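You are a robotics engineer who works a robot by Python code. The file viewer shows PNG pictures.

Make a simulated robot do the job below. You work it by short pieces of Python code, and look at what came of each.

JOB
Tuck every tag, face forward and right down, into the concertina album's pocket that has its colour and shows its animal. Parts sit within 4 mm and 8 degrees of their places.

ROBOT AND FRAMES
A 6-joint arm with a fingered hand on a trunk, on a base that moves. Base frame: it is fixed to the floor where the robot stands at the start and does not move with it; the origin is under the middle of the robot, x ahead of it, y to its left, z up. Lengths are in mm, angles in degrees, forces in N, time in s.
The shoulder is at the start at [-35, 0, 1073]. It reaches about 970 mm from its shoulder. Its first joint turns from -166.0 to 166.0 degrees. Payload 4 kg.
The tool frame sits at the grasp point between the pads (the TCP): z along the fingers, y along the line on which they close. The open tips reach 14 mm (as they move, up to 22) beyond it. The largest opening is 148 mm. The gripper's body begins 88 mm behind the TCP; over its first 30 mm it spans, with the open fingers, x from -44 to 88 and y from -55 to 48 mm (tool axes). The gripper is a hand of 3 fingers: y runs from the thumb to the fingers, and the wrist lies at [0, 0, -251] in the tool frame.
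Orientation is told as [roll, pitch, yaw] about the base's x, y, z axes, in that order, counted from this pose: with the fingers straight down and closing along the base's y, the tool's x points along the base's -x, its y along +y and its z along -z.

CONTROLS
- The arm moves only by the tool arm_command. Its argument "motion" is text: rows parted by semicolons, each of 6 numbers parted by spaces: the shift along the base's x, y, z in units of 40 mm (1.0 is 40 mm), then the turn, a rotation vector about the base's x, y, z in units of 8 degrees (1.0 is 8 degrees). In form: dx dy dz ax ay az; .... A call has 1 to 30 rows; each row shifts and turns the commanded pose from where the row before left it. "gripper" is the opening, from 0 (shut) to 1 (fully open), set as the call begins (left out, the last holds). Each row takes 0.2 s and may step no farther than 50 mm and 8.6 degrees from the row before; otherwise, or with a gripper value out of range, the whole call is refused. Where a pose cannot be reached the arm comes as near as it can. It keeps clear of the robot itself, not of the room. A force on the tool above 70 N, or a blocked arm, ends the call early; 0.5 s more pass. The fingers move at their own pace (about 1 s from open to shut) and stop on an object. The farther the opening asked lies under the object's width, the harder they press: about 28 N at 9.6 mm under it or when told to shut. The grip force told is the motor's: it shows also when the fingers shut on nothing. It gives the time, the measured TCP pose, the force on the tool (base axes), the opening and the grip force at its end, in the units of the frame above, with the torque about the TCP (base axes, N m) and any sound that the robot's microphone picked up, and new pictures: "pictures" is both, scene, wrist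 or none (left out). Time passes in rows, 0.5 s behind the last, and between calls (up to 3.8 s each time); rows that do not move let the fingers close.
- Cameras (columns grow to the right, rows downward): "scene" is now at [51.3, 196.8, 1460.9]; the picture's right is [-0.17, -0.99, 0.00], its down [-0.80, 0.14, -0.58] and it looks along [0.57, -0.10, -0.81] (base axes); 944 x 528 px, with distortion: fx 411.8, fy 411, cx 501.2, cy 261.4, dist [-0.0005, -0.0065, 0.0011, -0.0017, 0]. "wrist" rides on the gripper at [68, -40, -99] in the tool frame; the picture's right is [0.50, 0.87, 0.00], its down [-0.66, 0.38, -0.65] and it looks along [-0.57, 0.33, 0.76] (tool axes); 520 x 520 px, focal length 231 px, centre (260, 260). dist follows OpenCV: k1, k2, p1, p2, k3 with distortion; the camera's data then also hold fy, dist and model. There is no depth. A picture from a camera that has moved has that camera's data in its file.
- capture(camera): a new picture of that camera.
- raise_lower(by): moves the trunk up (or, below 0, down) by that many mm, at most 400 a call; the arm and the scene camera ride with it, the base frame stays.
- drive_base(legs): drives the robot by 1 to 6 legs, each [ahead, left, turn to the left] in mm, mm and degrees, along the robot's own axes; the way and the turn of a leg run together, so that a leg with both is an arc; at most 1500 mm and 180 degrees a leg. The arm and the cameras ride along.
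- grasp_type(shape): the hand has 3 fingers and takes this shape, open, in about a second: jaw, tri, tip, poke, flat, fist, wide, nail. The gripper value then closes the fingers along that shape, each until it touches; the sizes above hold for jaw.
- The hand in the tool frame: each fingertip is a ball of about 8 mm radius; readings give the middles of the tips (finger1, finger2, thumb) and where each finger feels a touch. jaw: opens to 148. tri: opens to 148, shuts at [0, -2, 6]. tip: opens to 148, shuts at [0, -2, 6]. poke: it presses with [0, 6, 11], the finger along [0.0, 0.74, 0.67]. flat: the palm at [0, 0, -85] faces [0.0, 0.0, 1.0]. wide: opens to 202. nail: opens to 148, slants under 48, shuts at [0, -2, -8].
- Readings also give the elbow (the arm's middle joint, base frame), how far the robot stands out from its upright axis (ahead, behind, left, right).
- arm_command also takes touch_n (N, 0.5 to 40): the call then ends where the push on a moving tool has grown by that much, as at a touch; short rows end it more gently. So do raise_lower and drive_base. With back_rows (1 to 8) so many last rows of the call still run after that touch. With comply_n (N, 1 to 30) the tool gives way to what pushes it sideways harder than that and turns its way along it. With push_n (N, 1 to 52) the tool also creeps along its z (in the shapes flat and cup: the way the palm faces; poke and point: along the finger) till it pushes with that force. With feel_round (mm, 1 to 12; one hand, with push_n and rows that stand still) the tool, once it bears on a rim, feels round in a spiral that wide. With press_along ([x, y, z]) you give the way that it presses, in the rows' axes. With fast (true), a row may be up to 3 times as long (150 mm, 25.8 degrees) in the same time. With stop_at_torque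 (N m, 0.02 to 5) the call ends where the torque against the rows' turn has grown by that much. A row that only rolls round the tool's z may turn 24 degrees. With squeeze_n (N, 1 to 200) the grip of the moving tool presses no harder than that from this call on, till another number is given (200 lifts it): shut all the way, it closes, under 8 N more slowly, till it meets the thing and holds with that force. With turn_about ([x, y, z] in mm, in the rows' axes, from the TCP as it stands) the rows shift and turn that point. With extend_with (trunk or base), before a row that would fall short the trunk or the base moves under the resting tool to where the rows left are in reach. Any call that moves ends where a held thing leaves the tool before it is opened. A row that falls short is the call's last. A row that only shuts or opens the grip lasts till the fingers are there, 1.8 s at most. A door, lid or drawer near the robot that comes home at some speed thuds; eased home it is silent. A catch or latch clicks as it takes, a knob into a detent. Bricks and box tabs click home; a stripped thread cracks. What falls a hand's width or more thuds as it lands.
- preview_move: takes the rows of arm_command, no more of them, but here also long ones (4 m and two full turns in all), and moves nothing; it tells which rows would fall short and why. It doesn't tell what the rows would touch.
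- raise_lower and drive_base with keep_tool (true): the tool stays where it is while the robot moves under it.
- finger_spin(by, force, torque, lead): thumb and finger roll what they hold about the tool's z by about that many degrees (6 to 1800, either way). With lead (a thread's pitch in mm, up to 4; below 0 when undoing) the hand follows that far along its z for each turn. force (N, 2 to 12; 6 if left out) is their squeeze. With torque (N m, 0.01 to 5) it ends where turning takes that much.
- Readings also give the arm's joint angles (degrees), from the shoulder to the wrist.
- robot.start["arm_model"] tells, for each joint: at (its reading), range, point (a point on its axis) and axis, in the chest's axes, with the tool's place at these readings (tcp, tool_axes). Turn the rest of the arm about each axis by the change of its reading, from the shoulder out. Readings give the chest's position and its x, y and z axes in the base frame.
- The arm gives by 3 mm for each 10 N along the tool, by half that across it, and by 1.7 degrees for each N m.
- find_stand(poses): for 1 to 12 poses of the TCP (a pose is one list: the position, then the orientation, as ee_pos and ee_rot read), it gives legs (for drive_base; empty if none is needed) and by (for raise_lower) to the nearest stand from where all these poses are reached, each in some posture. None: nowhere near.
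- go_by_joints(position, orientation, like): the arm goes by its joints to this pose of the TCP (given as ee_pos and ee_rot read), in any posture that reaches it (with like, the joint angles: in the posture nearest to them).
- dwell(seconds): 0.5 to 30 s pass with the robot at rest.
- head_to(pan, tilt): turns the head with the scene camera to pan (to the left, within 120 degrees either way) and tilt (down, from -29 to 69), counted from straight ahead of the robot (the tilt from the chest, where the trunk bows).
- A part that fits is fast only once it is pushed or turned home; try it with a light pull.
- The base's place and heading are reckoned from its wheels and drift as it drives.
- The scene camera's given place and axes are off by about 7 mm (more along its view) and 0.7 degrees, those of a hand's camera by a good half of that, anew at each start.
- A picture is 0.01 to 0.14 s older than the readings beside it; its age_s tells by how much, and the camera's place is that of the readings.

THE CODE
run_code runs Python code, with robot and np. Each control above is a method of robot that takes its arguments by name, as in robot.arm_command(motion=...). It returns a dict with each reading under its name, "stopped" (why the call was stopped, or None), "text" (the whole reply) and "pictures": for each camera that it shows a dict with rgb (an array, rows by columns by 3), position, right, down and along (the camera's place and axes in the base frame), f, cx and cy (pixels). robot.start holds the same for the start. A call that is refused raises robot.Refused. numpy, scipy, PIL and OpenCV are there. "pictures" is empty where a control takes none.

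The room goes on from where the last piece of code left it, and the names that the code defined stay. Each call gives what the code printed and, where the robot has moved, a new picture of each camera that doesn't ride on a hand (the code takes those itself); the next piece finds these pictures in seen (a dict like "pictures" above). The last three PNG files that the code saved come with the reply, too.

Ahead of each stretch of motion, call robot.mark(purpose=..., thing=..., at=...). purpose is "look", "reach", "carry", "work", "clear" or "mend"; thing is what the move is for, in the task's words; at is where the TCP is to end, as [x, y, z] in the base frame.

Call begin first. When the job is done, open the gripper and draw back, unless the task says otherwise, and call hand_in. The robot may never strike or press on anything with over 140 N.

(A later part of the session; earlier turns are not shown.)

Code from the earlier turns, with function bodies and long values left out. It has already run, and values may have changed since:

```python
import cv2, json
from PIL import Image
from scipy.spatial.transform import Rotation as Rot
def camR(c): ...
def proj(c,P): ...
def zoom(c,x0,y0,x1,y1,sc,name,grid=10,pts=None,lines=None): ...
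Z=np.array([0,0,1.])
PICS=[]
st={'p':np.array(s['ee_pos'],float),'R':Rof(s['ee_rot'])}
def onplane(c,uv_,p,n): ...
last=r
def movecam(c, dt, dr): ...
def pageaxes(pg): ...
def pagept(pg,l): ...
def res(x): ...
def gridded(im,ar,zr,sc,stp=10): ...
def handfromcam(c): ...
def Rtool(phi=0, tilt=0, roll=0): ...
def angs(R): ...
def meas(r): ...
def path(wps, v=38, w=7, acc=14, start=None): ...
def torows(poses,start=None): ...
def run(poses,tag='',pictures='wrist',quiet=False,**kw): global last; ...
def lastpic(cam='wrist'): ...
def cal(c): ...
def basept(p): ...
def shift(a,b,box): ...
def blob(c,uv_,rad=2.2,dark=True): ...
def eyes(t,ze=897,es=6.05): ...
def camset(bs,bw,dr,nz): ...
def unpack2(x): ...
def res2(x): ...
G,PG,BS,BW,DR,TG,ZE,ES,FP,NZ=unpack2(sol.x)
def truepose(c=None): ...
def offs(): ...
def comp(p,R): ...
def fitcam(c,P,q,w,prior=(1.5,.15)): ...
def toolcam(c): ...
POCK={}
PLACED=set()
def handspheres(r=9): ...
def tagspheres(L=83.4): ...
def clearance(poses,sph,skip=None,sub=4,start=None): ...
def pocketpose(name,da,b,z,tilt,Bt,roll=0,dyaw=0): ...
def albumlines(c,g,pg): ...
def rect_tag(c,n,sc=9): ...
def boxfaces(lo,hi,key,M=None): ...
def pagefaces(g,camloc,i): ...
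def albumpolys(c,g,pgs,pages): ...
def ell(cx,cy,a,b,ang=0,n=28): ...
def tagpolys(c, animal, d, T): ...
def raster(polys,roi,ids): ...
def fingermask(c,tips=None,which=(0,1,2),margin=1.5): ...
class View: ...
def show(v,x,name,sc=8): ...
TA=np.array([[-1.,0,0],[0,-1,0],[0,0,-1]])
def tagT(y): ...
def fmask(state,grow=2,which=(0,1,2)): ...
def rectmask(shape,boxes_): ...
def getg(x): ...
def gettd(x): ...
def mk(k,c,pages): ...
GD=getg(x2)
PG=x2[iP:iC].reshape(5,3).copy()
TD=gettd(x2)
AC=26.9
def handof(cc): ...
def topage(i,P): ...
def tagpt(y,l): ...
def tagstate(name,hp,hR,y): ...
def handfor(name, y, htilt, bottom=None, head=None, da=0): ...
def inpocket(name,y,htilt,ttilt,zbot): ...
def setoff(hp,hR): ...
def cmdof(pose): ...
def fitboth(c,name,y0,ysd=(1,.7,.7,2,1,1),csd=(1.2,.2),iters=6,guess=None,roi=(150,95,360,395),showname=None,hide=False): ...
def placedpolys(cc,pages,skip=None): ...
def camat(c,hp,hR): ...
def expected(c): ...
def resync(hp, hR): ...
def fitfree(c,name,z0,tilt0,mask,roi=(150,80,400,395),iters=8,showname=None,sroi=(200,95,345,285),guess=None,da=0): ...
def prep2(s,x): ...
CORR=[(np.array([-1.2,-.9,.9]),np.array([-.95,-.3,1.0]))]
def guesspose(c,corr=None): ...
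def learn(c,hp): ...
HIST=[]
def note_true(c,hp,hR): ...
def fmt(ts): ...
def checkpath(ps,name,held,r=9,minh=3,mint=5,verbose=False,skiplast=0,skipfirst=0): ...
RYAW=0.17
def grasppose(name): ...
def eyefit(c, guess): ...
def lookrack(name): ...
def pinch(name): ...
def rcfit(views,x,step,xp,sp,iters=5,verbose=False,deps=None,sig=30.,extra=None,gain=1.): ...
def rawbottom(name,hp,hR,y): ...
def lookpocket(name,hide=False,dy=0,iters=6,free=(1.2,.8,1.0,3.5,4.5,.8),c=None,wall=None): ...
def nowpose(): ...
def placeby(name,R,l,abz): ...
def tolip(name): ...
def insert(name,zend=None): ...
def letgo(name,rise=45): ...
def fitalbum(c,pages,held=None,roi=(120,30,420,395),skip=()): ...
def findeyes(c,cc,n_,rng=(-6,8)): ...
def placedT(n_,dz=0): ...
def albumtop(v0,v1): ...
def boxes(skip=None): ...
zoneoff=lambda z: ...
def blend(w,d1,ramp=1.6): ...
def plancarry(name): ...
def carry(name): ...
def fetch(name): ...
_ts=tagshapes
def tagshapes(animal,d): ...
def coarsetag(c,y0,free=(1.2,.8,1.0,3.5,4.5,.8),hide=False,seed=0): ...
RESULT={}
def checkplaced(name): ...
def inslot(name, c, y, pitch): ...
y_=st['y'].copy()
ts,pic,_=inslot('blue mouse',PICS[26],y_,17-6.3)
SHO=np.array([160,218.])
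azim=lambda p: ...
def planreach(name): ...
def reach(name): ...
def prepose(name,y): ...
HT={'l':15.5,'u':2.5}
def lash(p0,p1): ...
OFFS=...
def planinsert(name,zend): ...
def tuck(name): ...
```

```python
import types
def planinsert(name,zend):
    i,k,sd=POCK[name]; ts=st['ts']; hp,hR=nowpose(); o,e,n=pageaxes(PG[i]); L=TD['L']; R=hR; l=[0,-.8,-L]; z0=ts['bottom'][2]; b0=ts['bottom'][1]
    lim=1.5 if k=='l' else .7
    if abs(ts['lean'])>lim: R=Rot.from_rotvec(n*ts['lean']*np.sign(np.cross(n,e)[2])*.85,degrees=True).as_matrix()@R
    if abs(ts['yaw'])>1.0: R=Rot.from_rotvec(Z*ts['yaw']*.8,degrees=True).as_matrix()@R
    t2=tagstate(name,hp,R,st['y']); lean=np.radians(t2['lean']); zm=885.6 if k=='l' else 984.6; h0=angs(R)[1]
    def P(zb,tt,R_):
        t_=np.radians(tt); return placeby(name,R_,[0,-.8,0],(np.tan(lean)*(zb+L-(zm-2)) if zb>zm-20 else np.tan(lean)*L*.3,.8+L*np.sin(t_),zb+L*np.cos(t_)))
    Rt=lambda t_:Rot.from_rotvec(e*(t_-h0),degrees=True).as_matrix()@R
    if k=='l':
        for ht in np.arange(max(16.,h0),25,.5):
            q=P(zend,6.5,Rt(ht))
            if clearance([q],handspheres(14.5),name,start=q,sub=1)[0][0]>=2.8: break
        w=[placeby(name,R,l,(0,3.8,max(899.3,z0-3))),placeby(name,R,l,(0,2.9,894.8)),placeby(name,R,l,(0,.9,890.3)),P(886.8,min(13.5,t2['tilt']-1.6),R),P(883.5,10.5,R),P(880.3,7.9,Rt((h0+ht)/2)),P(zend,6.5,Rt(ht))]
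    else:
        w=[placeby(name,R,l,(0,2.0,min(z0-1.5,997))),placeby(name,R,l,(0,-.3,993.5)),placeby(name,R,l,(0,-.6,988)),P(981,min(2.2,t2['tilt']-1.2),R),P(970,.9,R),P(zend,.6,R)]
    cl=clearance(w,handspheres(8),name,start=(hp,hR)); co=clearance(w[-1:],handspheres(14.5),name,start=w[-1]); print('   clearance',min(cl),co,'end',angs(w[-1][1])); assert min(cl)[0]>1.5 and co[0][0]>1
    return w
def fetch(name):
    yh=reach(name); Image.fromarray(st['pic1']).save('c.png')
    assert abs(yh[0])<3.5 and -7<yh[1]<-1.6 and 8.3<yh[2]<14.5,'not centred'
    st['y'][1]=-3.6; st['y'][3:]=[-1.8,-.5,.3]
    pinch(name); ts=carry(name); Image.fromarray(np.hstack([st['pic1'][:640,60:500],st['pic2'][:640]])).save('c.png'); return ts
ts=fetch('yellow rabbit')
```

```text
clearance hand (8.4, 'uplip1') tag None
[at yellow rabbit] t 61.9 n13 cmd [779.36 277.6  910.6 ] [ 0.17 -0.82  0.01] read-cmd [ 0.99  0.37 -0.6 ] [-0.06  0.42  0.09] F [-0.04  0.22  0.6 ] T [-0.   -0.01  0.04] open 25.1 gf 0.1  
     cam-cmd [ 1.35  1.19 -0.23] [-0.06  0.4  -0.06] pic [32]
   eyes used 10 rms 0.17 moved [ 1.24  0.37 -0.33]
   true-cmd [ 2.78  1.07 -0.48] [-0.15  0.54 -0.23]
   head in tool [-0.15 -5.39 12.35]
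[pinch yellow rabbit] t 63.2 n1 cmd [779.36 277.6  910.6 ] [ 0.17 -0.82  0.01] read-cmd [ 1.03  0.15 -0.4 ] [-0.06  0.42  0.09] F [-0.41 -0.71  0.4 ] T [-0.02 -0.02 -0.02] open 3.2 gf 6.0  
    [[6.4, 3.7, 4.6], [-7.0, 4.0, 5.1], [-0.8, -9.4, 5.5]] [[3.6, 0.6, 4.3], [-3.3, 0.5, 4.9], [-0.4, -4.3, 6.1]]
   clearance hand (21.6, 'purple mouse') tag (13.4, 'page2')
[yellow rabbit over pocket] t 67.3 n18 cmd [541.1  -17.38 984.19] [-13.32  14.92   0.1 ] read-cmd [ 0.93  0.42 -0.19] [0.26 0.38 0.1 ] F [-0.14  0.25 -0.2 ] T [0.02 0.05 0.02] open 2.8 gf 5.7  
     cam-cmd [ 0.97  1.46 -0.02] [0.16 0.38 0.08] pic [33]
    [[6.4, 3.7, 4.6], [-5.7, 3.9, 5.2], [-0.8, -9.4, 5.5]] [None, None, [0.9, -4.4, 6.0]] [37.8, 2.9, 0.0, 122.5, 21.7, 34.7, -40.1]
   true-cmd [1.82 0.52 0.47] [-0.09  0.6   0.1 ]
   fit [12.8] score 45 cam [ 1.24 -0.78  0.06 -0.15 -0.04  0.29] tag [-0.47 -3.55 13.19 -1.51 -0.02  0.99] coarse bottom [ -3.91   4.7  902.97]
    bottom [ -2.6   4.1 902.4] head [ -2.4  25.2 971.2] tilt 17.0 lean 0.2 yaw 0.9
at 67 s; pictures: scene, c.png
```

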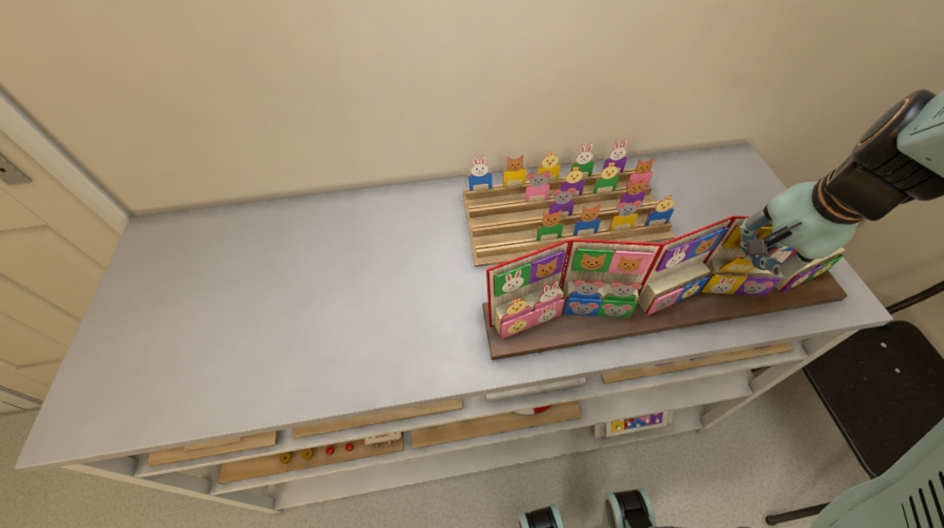

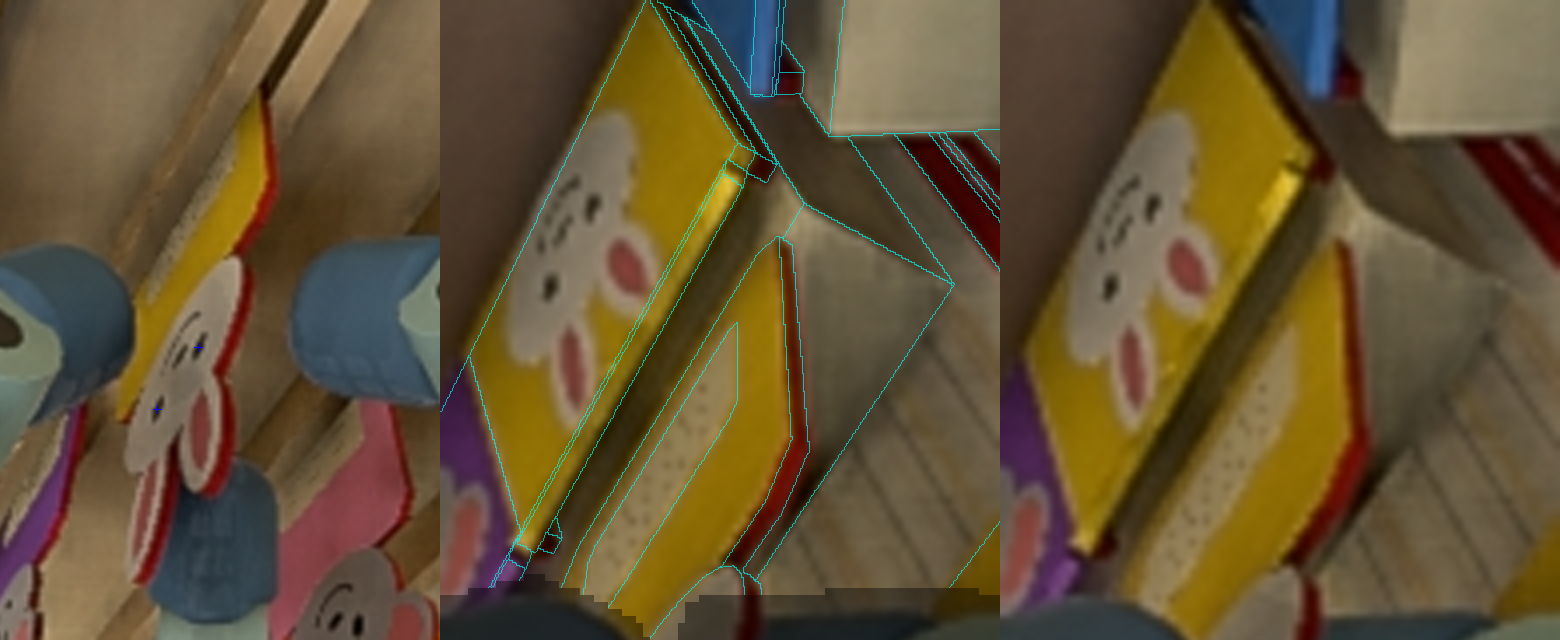

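```python
tuck('yellow rabbit'); ts=fetch('purple mouse')
```

```text
clearance (6.1, 'uplip3') [(2.9, 'uplip2')] end [-13.41  16.5    0.2 ]
[yellow rabbit in pocket] t 69.2 n7 cmd [556.13 -23.64 962.28] [-13.32  15.9    0.1 ] read-cmd [-0.18  0.09 -0.08] [0.23 0.4  0.21] F [-0.47  0.55  0.2 ] T [0.06 0.02 0.04] open 2.8 gf 5.9  
     cam-cmd [ 0.42  0.81 -0.13] [0.13 0.44 0.26] pic [34]
   true-cmd [0.95 0.16 1.  ] [-0.1   0.56  0.32]
   fit [13.4] score 37 cam [ 1.15 -0.17 -0.44 -0.07 -0.06  0.23] tag [-0.57 -4.39 13.24  9.04 -0.1   0.99] coarse bottom [  0.08   0.9  877.98]
    bottom [  0.3   1.1 878. ] head [  0.8  10.5 949.4] tilt 7.4 lean 0.4 yaw 0.8
[up from yellow rabbit] t 71.5 n6 cmd [ 555.15  -23.41 1007.28] [-13.32  15.9    0.1 ] read-cmd [0.61 1.06 0.02] [0.26 0.5  0.11] F [-0.58  0.89  0.3 ] T [ 0.02 -0.03 -0.01] open 13.6 gf 0.1  
     cam-cmd [1.54 1.84 0.47] [0.21 0.58 0.22] pic [35]
   true-cmd [2.07 0.31 1.55] [0.01 0.84 0.14]
   placed yellow rabbit [15.5] 0.58 [array([ -4.52,   2.  , 917.36]), array([  8.03,   2.  , 916.77])]
   clearance hand (12.4, 'page3') tag None
[at purple mouse] t 74.7 n14 cmd [778.96 205.81 910.29] [ 0.12 -0.84  0.06] read-cmd [ 0.78  1.5  -2.69] [-0.12  0.34 -0.06] F [ 0.43  0.4  -0.2 ] T [-0.01 -0.04 -0.02] open 23.5 gf 0.1  
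     cam-cmd [ 2.48  0.92 -1.47] [-0.22  0.3  -0.06] pic [36]
   eyes used 10 rms 0.2 moved [0.59 0.42 0.28]
   true-cmd [ 2.35  1.91 -1.88] [-0.28  0.26 -0.01]
   head in tool [-1.49 -4.22 10.65]
[pinch purple mouse] t 76.0 n1 cmd [778.96 205.81 910.29] [ 0.12 -0.84  0.06] read-cmd [ 0.56  1.46 -2.19] [-0.12  0.34 -0.06] F [ 0.3 -0.4 -0.5] T [-0.02 -0.   -0.03] open 0.0 gf 6.0  
    [[6.6, 5.4, 7.3], [-8.4, 6.5, 6.3], [-0.2, -9.1, 7.9]] [[5.8, 0.8, 6.4], [-7.5, -0.5, 5.8], [-0.1, -3.3, 6.9]]
   clearance hand (20.0, 'green cat') tag (7.2, 'yellow rabbit')
[purple mouse over pocket] t 80.0 n18 cmd [528.79 -68.99 982.3 ] [-13.15  15.24  -0.05] read-cmd [-1.01 -0.16 -1.6 ] [0.25 0.56 0.05] F [-0.22 -0.04 -0.7 ] T [ 0.02  0.   -0.01] open 0.1 gf 5.4  
     cam-cmd [ 0.08  1.03 -0.72] [0.04 0.58 0.03] pic [37]
    [[6.8, 5.3, 5.0], [-6.1, 5.6, 4.7], [-0.2, -8.3, 5.9]] [[4.3, 2.3, 6.1], [-4.1, 2.3, 4.2], [0.3, -2.3, 5.9]] [45.2, 6.5, 0.0, 119.0, 25.5, 36.6, -50.2]
   true-cmd [-1.33 -0.32  1.15] [-0.21  0.64  0.11]
   fit [20.1] score 36 cam [-0.57  0.9  -1.49 -0.02 -0.11  0.23] tag [-0.03 -2.18 10.96 -9.18 -6.97 -0.96] coarse bottom [  5.57  -2.02 907.54]
    bottom [  6.5  -3.1 908. ] head [ -2.   27.3 972.7] tilt 25.2 lean -7.5 yaw 1.4
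at 80 s; pictures: scene, t.png, c.png
```

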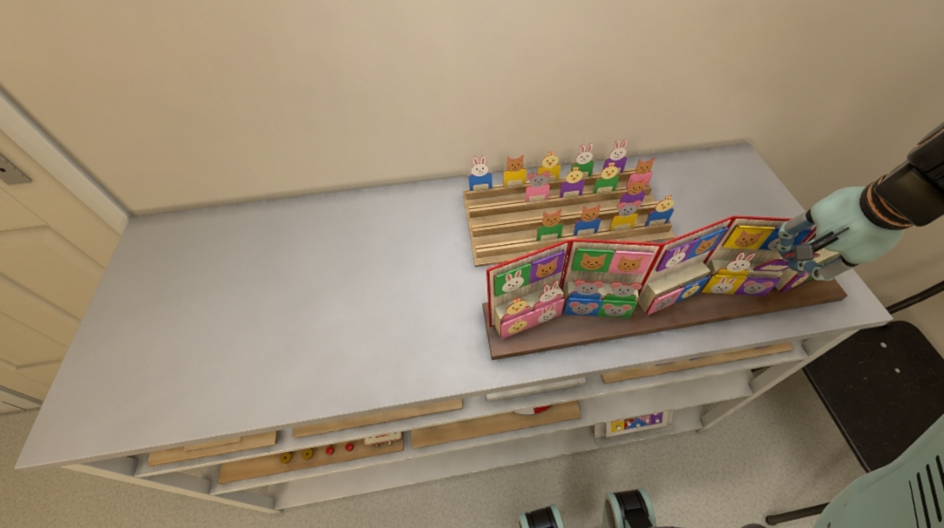

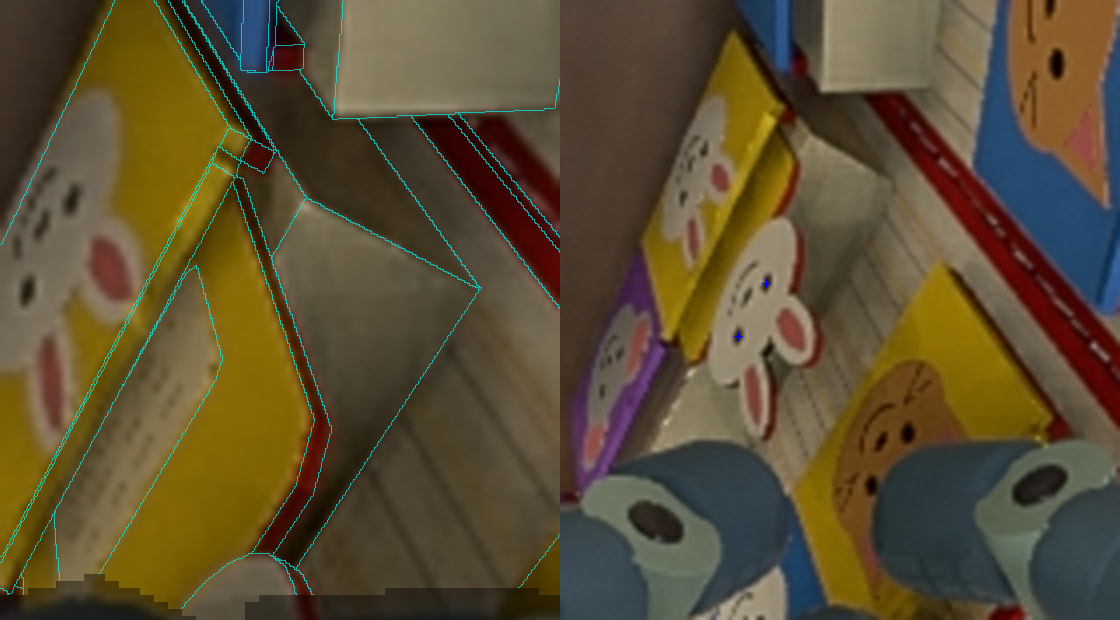

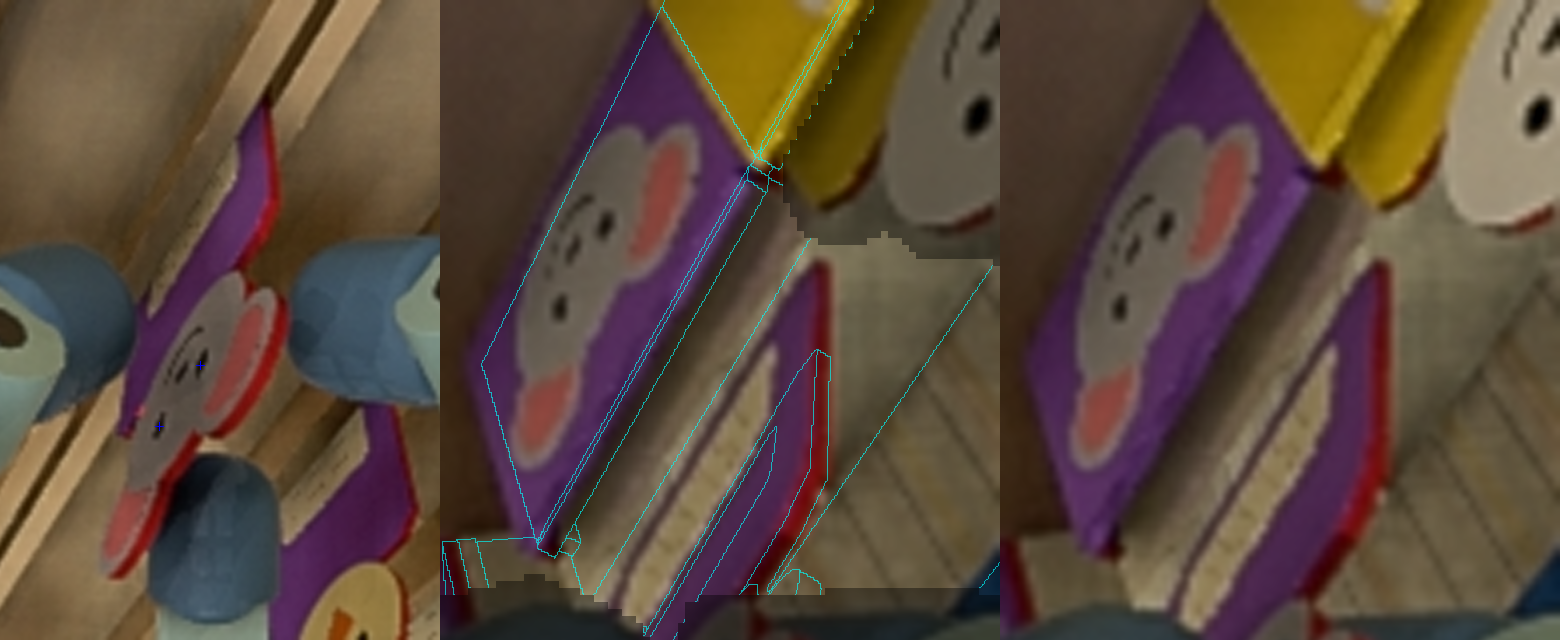

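```python
def bodychroma(c,cc,name):
    i,k,sd=POCK[name]; b0,z0=(GD['bb'],GD['zlb']) if k=='l' else (0,GD['zub'])
    q=proj(cc,pagept(PG[i],np.array([[sd*AC+a,b0+5.4,z0+z] for a in (-23,-21.5) for z in (5,8,11,14,17)]))).round().astype(int); v=c['rgb'][q[:,1],q[:,0]].astype(float)
    return np.median(v/(v.sum(1,keepdims=True)+10),axis=0)
def coarsetag(c,y0,cb,free=(1.2,.8,1.0,3.5,4.5,.8),hide=False,seed=0):
    T=toolcam(c); I=cv2.GaussianBlur(c['rgb'].astype(np.float32),(0,0),.5); L=TD['L']
    ch=I/(I.sum(2,keepdims=True)+10)
    red=np.exp(-((ch-[.72,.12,.12])**2).sum(2)/.18**2).astype(np.float32)
    body=np.exp(-((ch-cb)**2).sum(2)/.075**2).astype(np.float32)
    lab=np.exp(-((ch-[.41,.345,.215])**2).sum(2)/.06**2).astype(np.float32); red*=(1-body)
    t2=-TD['t']/2; hs=np.linspace(-L+(22 if hide else 7),-15,24); lb,lt=TD['lb'],TD['lt']
    S=[(red,1.2,[(-24,t2,h) for h in hs]+[(-22,t2,-12)]*2+[(a,t2,-10) for a in (-19,-17,-15)]+[(-17*np.cos(t),t2,16*np.sin(t)) for t in np.linspace(-.5,.1,4)]),
       (red,-.7,[(-24,-3.0,h) for h in hs[::2]]+[(-22,0,h) for h in hs[::2]]),
       (body,.6,[(-21,0,h) for h in hs[::2]]+[(a,0,-26) for a in np.linspace(-20,0,6)]),
       (lab-body,.8,[(a,0,-lt-4.5) for a in np.linspace(-14,8,10)]+[(-14.3,0,h) for h in np.linspace(-lb+(12 if hide else 4),-lt-3,8)]+([] if hide else [(a,0,-lb+4.5) for a in np.linspace(-14,12,10)])),
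       (body-lab,.8,[(a,0,-lt+4.5) for a in np.linspace(-14,8,10)]+[(-18,0,h) for h in np.linspace(-lb+(12 if hide else 4),-lt-3,8)]+([] if hide else [(a,0,-lb-4.5) for a in np.linspace(-14,12,10)]))]
    if not hide: S+=[(red,-1.,[(-24,t2,-L-h) for h in (0,1,2,3)]),(red,1.,[(-24,t2,-L+h) for h in (7,8,9)])]
    Rc=camR(T); rs=np.random.RandomState(seed); fr=np.array(free,float); best=(-1e9,None)
    def score(Y):
        Rm=Rot.from_rotvec(Y[:,3:],degrees=True).as_matrix(); sc=-.5*(((Y-y0)/fr)**2).sum(1)*.8
        for M,w,pts in S:
            X=(np.einsum('nij,pj->npi',Rm,np.array(pts,float)@TA)+Y[:,None,:3]-T['position'])@Rc.T; u=(X[...,0]/X[...,2]*T['f']+260).astype(np.float32); v=(X[...,1]/X[...,2]*T['f']+260).astype(np.float32)
            sc+=w*cv2.remap(M,u,v,cv2.INTER_LINEAR).sum(1)
        return sc
    Y=y0+fr*rs.normal(size=(16000,6)); sc=score(Y)
    for mu in Y[np.argsort(-sc)[:4]]:
        sg=fr*.35
        for it in range(6):
            Y2=mu+sg*rs.normal(size=(900,6)); s2=score(Y2); top=Y2[np.argsort(-s2)[:25]]; mu=top[:8].mean(0); sg=top.std(0)*1.15+.03
        if s2.max()>best[0]: best=(s2.max(),mu)
    return best[1],best[0]
def placedmask(g,pages,grow=7,skip=None):
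    mm=np.zeros((520,520),np.uint8); d=dict(TD); d['L']=23
    for n_ in PLACED-{skip}:
        if POCK[n_][0] in pages:
            for q,kk in tagpolys(g,n_.split()[1],d,placedT(n_)):
                if kk=='Tedge' and np.abs(q).max()<3000: cv2.fillConvexPoly(mm,q.round().astype(np.int32),1)
    return cv2.dilate(mm,np.ones((grow,grow),np.uint8))>0
def lookpocket(name,hide=False,dy=0,iters=5,free=(1.2,.8,1.0,3.5,4.5,.8),c=None,wall=None):
    c=c or lastpic(); g=camat(c,*guesspose(c)); i,k,sd=POCK[name]; T=toolcam(c); an=name.split()[1]; pages=[j for j in (i-1,i,i+1) if 0<=j<5]
    y1,sc=coarsetag(c,st['y']+dy,bodychroma(c,g,name),free,hide)
    def fn(x):
        cc=movecam(g,x[:3],x[3:6]); P=albumpolys(cc,GD,PG,pages)
        front=[(q,kk) for q,kk in P if kk.startswith(('%d%spl'%(i,k),'%d%slip'%(i,k)))] if hide else []
        return P+tagpolys(T,an,TD,tagT(x[6:]))+front
    M=~fmask('shut'); xp=np.r_[np.zeros(6),st['y']+dy]; sp=np.r_[[1.1]*3,[.15]*3,free[0],free[1],.5,free[3],free[4],free[5]]; stp=np.array([.5,.5,.5,.12,.12,.12,.4,.4,.6,.5,.5,.8])
    own=np.zeros((520,520),np.uint8)
    for q,kk in tagpolys(T,an,TD,tagT(y1)): cv2.fillConvexPoly(own,q.round().astype(np.int32),1)
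    own=cv2.dilate(own,np.ones((5,5),np.uint8))>0
    M&=~(placedmask(g,pages,skip=name)&~own); roi=(150,60,380,395)
    # album first: try a few sideways starts, keep the best
    v=View(c,roi,fn,M&~own,band=4); cand=[]
    for d in ((0,0),(1.5,0),(-1.5,0),(0,1.5),(0,-1.5)):
        x=np.r_[d,0,0,0,0,y1]; v.prep(x); r=v.Iv-v.model(x); cand.append((np.log(1+(r**2).sum(1)/900).mean(),x))
    x=min(cand,key=lambda t_:t_[0])[1]
    x,_,_=rcfit([v],x,stp*np.r_[[2.2]*6,[0]*6],np.r_[np.zeros(6),y1],sp,iters=3)
    v=View(c,roi,fn,M); x,sd_,er=rcfit([v],x,stp,xp,sp,iters=iters)
    vv=View(c,(225,125,305,220),fn,M); st['pic2']=np.hstack([show(vv,x,None,7),zoom(c,225,125,305,220,7,None,grid=0)])
    hp,hR=handof(movecam(g,x[:3],x[3:6])); learn(c,hp); note_true(c,hp,hR); st['y']=x[6:]; ts=tagstate(name,hp,hR,x[6:]); print('   fit',er,'score %.0f'%sc,'cam',x[:6],'tag',x[6:],'coarse bottom',rawbottom(name,hp,hR,y1)); print('   ',fmt(ts))
    if last['stopped']: resync(hp,hR)
    else: setoff(hp,hR)
    st['ts']=ts; st['err']=er[0]; return ts
CORR.pop(); HIST.pop(); OFFS['pocket'].pop(); st['y']=np.array([-1.49,-3.0,11.05,-3,-.5,.3])
ts=lookpocket('purple mouse'); OFFS['pocket'].append(st['dp'].copy()); Image.fromarray(st['pic2']).save('a.png')
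```

```text
true-cmd [ 1.43 -0.87 -1.58] [-0.13  0.6   0.21]
   fit [16.7] score 49 cam [ 1.02 -0.37  1.69  0.1  -0.04  0.18] tag [-0.64 -2.02 10.41 -4.23  0.78 -0.58] coarse bottom [ -1.05  -1.02 902.46]
    bottom [ -2.8  -0.2 902.8] head [ -1.5  24.5 970.4] tilt 20.1 lean 1.1 yaw -1.0
at 80 s; pictures: a.png
```

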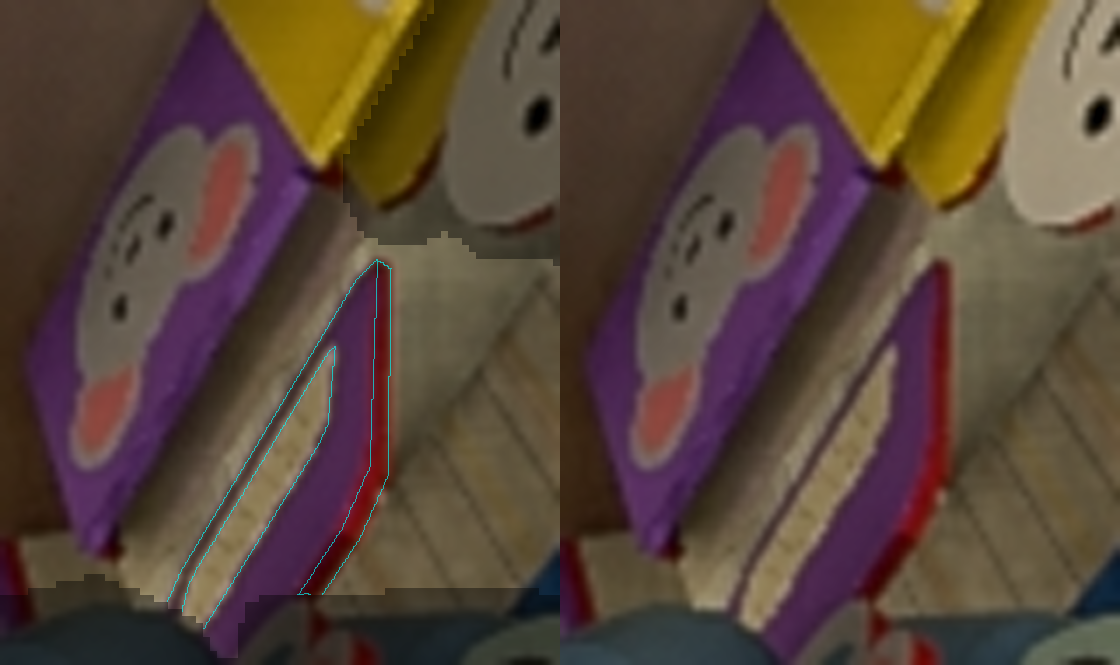

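```python
def clipnear(P,c,near=45):
    d=(P-c['position'])@np.array(c['along'])-near
    if d.min()>=0: return P
    out=[]
    for j in range(len(P)):
        a,b,da,db=P[j],P[(j+1)%len(P)],d[j],d[(j+1)%len(P)]
        if da>=0: out.append(a)
        if da*db<0: out.append(a+(b-a)*da/(da-db))
    return np.array(out) if len(out)>2 else None
def albumpolys(c,g,pgs,pages):
    out=[]
    for i in sorted(pages,key=lambda i:-np.linalg.norm(pgs[i][:2]-c['position'][:2])):
        o,e,n=pageaxes(pgs[i]); A=np.array([e,n,Z]); F=[(clipnear(P@A+o,c),k) for P,k in pagefaces(g,A@(c['position']-o),i)]; F=[f for f in F if f[0] is not None]
        if not F: continue
        q=proj(c,np.vstack([P for P,k in F])); j=0
        for P,k in F: out.append((q[j:j+len(P)],k)); j+=len(P)
    return out
def placedmask(g,pages,grow=7,skip=None):
    mm=np.zeros((520,520),np.uint8); d=dict(TD); d['L']=23
    for n_ in PLACED-{skip}:
        if POCK[n_][0] in pages and (placedT(n_)[0]-g['position'])@np.array(g['along'])>45:
            for q,kk in tagpolys(g,n_.split()[1],d,placedT(n_)):
                if kk=='Tedge' and np.abs(q).max()<3000: cv2.fillConvexPoly(mm,q.round().astype(np.int32),1)
    return cv2.dilate(mm,np.ones((grow,grow),np.uint8))>0
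def fitalbum(c,pages,held=None,roi=(120,30,420,395),skip=()):
    g=camat(c,*guesspose(c)); M=~(fmask('shut')|fmask('open')) if held is None else ~fmask('shut')
    if held is not None:
        mm=np.zeros((520,520),np.uint8); cv2.fillPoly(mm,[np.array([(221,215),(246,146),(284,146),(286,215)])],1); M&=mm==0
    M&=~placedmask(g,pages,9)
    fn=lambda x:albumpolys(movecam(g,x[:3],x[3:6]),GD,PG,pages); stp=np.array([.5,.5,.5,.12,.12,.12]); sp=np.r_[[1.1]*3,[.15]*3]
    x,_,_=rcfit([View(c,roi,fn,M,band=4)],np.zeros(6),stp*2.2,np.zeros(6),sp,iters=3)
    x,_,er=rcfit([View(c,roi,fn,M)],x,stp,np.zeros(6),sp,iters=4); cc=movecam(g,x[:3],x[3:6]); c['fitcam']={k:v for k,v in cc.items() if k in('position','right','down','along','f','cx','cy')}
    return cc,er
CORR.pop(); HIST.pop(); OFFS['pocket'].pop(); st['y']=np.array([-1.49,-3.0,11.05,-3,-.5,.3])
ts=lookpocket('purple mouse'); OFFS['pocket'].append(st['dp'].copy()); Image.fromarray(st['pic2']).save('a.png')
```

```text
true-cmd [ 1.15 -1.05 -0.46] [0.27 0.69 0.11]
   fit [11.2] score 49 cam [ 0.34  0.48  0.97  0.06  0.27 -0.05] tag [-0.93 -1.81 10.81 -4.1   1.13 -0.75] coarse bottom [ -0.86  -0.92 903.62]
    bottom [ -2.7  -0.3 903.6] head [ -1.   24.4 971.2] tilt 20.0 lean 1.5 yaw -1.6
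at 80 s; pictures: a.png
```

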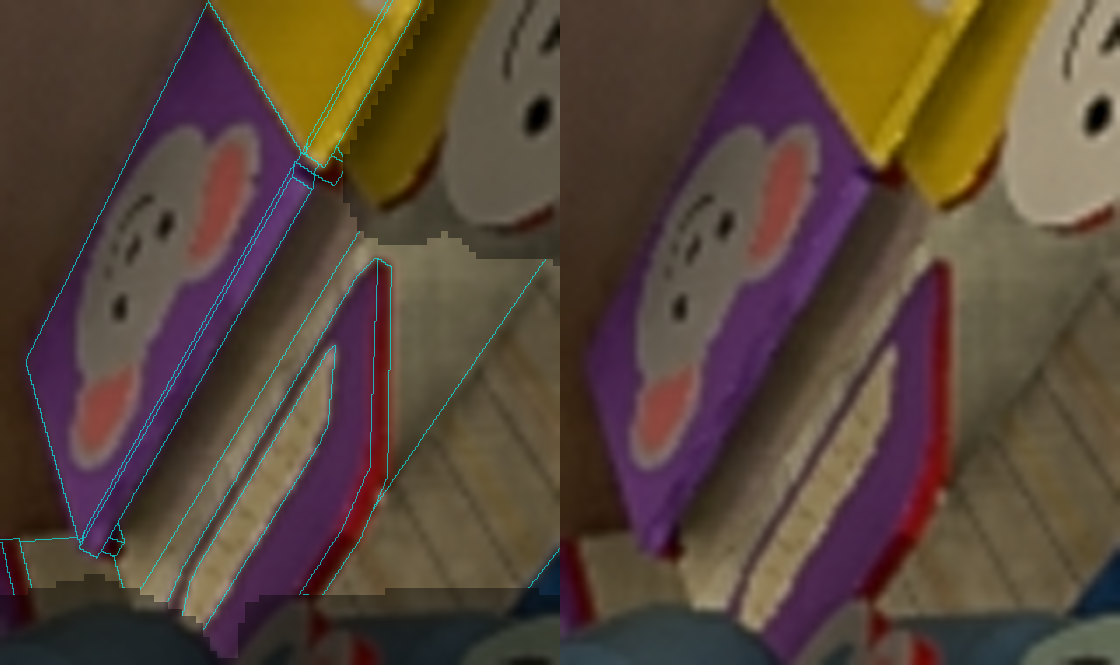

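```python
_pi=planinsert
def planinsert(name,zend):
    w=_pi(name,zend); ts=st['ts']
    if POCK[name][1]=='l' and ts['bottom'][1]<2: w[0]=(w[0][0]+[0,0,1.3],w[0][1])
    return w
tuck('purple mouse'); ts=fetch('pink mouse')
```

```text
clearance (6.3, 'uplip3') [(3.0, 'uplip3')] end [-14.16  16.     0.05]
[purple mouse in pocket] t 82.2 n9 cmd [543.34 -74.62 960.41] [-14.43  15.31  -0.07] read-cmd [-1.84 -0.03  1.49] [0.13 0.39 0.07] F [-0.2  1.1  0.6] T [-0.03  0.05  0.01] open 0.0 gf 6.1  
     cam-cmd [ 0.25 -1.82  0.2 ] [-0.    0.44  0.03] pic [38]
   true-cmd [ 1.19 -1.67  1.37] [0.08 0.54 0.26]
   fit [10.0] score 43 cam [ 0.69 -0.06  0.58  0.17  0.21  0.08] tag [-1.14 -2.01 10.56  9.22  1.44 -0.32] coarse bottom [ -0.75   1.67 879.61]
    bottom [  0.1   0.7 879.7] head [  1.9   9.  951.2] tilt 6.6 lean 1.5 yaw 0.3
[up from purple mouse] t 84.4 n6 cmd [ 542.37  -74.39 1005.41] [-14.43  15.31  -0.07] read-cmd [1.13 1.25 0.29] [0.03 0.49 0.07] F [ 0.82  0.7  -0.5 ] T [-0.01  0.01  0.02] open 16.1 gf 0.0  
     cam-cmd [ 1.46  0.26 -0.59] [-0.    0.55  0.14] pic [39]
   true-cmd [ 2.67 -0.41  0.73] [0.1  0.66 0.16]
   placed purple mouse [11.8] 0.56 [array([ -6.79,   2.  , 919.86]), array([  5.26,   2.  , 919.86])]
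   clearance hand (10.3, 'uplip3') tag None
[at pink mouse] t 88.3 n17 cmd [830.26 241.24 910.64] [ 0.03 -0.68  0.02] read-cmd [-0.21 -2.17 -0.34] [ 0.07  0.48 -0.02] F [ 0.07 -0.12 -0.7 ] T [ 0.03 -0.01  0.  ] open 26.2 gf 0.1  
     cam-cmd [ 1.62 -0.68  0.13] [-0.04  0.48 -0.03] pic [40]
   eyes used 9 rms 0.38 moved [0.37 1.05 0.31]
   true-cmd [1.41 0.18 0.03] [0.01 0.5  0.14]
   head in tool [ 1.23 -2.8  12.87]
[pinch pink mouse] t 89.6 n1 cmd [830.26 241.24 910.64] [ 0.03 -0.68  0.02] read-cmd [-0.18 -2.08  0.06] [ 0.07  0.48 -0.02] F [0.49 0.27 1.1 ] T [0.01 0.04 0.  ] open 3.6 gf 5.2  
    [[10.2, 6.4, 6.2], [-7.3, 5.4, 5.6], [0.3, -11.0, 6.2]] [None, [-7.5, -2.7, 6.4], [-0.5, -3.7, 6.3]]
   clearance hand (24.4, 'purple chick') tag (13.9, 'page2')
[pink mouse over pocket] t 93.4 n17 cmd [526.19  82.05 984.91] [14.8  14.98 -0.01] read-cmd [ 2.52  1.14 -1.31] [0.05 0.22 0.22] F [-0.27  0.49 -0.9 ] T [-0.02  0.02 -0.03] open 1.8 gf 5.7  
     cam-cmd [ 2.53  0.56 -1.73] [-0.08  0.13  0.25] pic [41]
    [[7.6, 3.7, 4.6], [-6.0, 3.7, 5.7], [-0.6, -9.0, 5.6]] [[5.5, 0.1, 5.2], [-4.3, -0.5, 6.5], [0.6, -3.5, 5.8]] [29.4, -3.8, 0.0, 130.3, 26.0, 36.8, -63.2]
   true-cmd [ 2.65 -1.09 -0.79] [0.13 0.33 0.39]
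   fit [12.2] score 54 cam [-2.26  0.25 -0.22  0.06  0.33  0.03] tag [ 1.04 -3.39 13.05 -2.41 -0.07 -0.12] coarse bottom [  0.35   2.77 902.25]
    bottom [ -0.5   2.8 902.3] head [ -0.1  24.7 970.9] tilt 17.7 lean 0.4 yaw -0.3
at 93 s; pictures: scene, t.png, c.png
```

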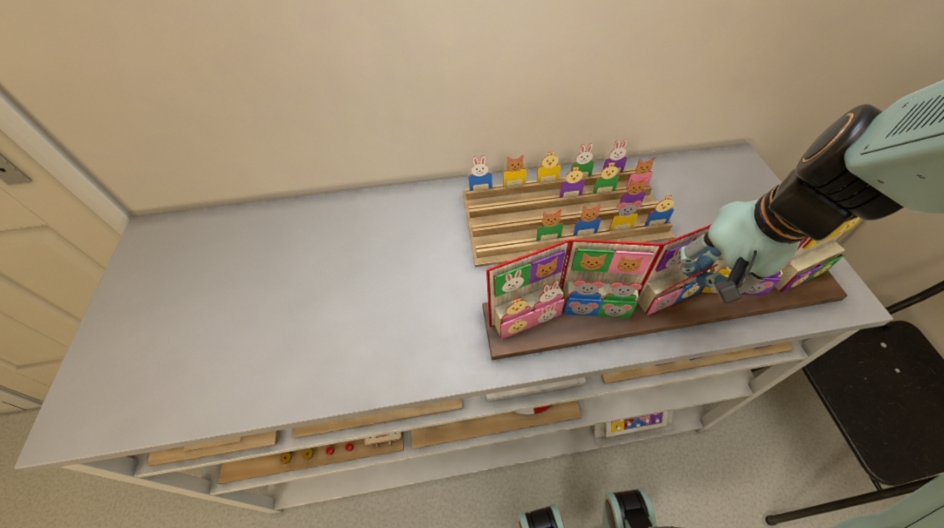

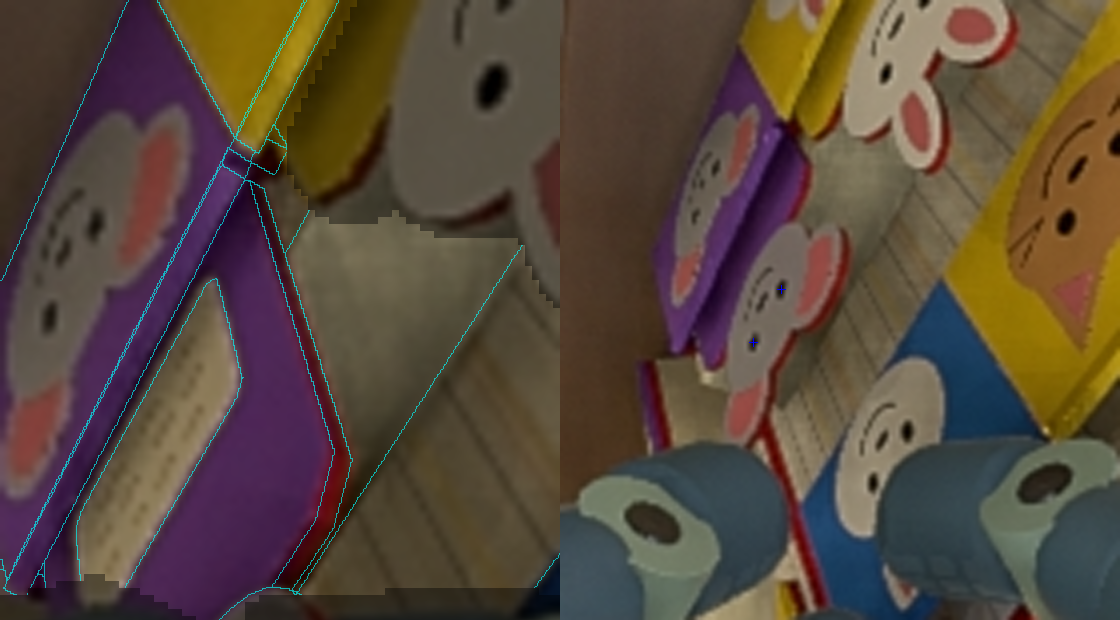

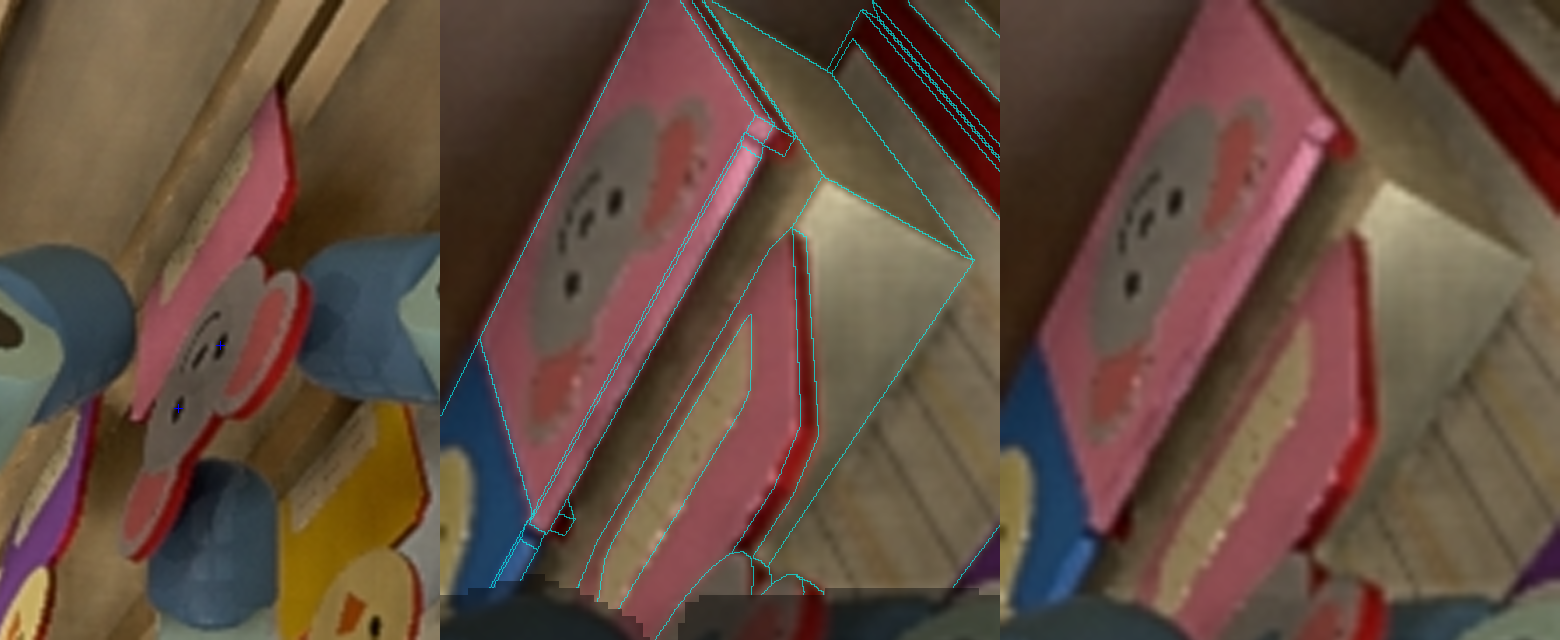

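```python
def grasppose(name):
    t_=TG[name]; return np.array([t_[0]+4.7,t_[1],ZE+8.5]),Rtool(RYAW)
tuck('pink mouse'); ts=fetch('blue chick')
```

```text
clearance (6.1, 'uplip2') [(2.9, 'uplip2')] end [14.92 16.5   0.37]
[pink mouse in pocket] t 95.3 n7 cmd [541.35  85.51 963.34] [14.8  16.17 -0.02] read-cmd [ 1.24  0.36 -1.74] [ 0.02  0.43 -0.09] F [-0.23 -0.45 -0.9 ] T [ 0.    0.07 -0.02] open 2.2 gf 5.7  
     cam-cmd [ 2.53 -0.54 -0.25] [0.06 0.45 0.  ] pic [42]
   true-cmd [ 2.46 -1.05  0.11] [0.11 0.47 0.16]
   fit [12.5] score 43 cam [-0.47  0.17 -0.58  0.14  0.12  0.04] tag [ 0.63 -3.46 13.53  9.86 -0.49  0.56] coarse bottom [  0.52   1.62 878.44]
    bottom [  1.2   0.5 878.1] head [  0.8   9.  949.6] tilt 6.8 lean -0.3 yaw 0.5
[up from pink mouse] t 97.5 n6 cmd [ 540.38   85.26 1008.34] [14.8  16.17 -0.02] read-cmd [ 0.94  1.29 -0.24] [ 0.02  0.43 -0.09] F [ 0.36 -0.21 -1.  ] T [0.01 0.01 0.  ] open 15.1 gf 0.1  
     cam-cmd [ 0.78 -0.08  0.59] [ 0.06  0.45 -0.03] pic [43]
   true-cmd [ 1.44 -0.85  0.17] [0.13 0.5  0.09]
   placed pink mouse [12.9] 0.57 [array([ -5.03,   2.  , 919.82]), array([  7.21,   2.  , 919.54])]
   clearance hand (13.4, 'uplip2') tag None
[at blue chick] t 100.1 n11 cmd [727.9   24.65 910.38] [ 0.02 -0.46 -0.21] read-cmd [ 0.84  0.04 -0.38] [0.18 0.36 0.21] F [-0.47  1.28  0.4 ] T [ 0.02 -0.02  0.  ] open 25.5 gf 0.1  
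     cam-cmd [ 1.02  0.18 -0.55] [-0.06  0.52  0.05] pic [44]
   eyes used 7 rms 0.34 moved [ 1.04 -0.38  0.1 ]
   true-cmd [ 2.59  0.21 -0.38] [0.12 0.62 0.11]
   head in tool [ 0.88 -5.14 12.18]
[pinch blue chick] t 101.4 n1 cmd [727.9   24.65 910.38] [ 0.02 -0.46 -0.21] read-cmd [ 0.85 -0.28 -0.28] [0.18 0.36 0.21] F [ 0.19 -0.78 -0.5 ] T [ 0.02  0.   -0.03] open 2.3 gf 5.8  
    [[8.9, 5.5, 6.8], [-7.3, 5.4, 6.4], [0.2, -9.1, 6.3]] [[7.5, -1.5, 5.4], [-7.3, -0.6, 5.6], [0.0, -3.5, 6.5]]
   clearance hand (21.9, 'yellow mouse') tag (14.9, 'pink mouse')
[blue chick over pocket] t 104.7 n14 cmd [539.18  29.93 984.85] [14.66 14.87  0.05] read-cmd [-0.33  0.1   0.65] [-0.09  0.43  0.06] F [-0.52 -0.37  0.1 ] T [ 0.04 -0.02  0.02] open 1.9 gf 6.3  
     cam-cmd [0.4  0.68 2.42] [-0.05  0.54  0.16] pic [45]
    [[6.0, 5.3, 5.8], [-6.6, 4.1, 4.9], [0.2, -9.1, 6.3]] [[6.1, 0.0, 4.4], [-5.7, -1.4, 4.8], [-0.4, -4.6, 6.1]] [36.1, 1.2, 0.0, 124.0, 27.6, 40.2, -69.9]
   true-cmd [ 1.   -1.7   1.81] [0.06 0.64 0.16]
   fit [16.0] score 32 cam [-1.    0.13  0.52 -0.02  0.14 -0.01] tag [ 0.36 -2.95 12.86 -4.3  -1.69  1.1 ] coarse bottom [  2.58   1.9  907.14]
    bottom [  2.7   2.4 906. ] head [  0.8  26.8 973.8] tilt 19.8 lean -1.6 yaw 1.6
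at 105 s; pictures: scene, t.png, c.png
```

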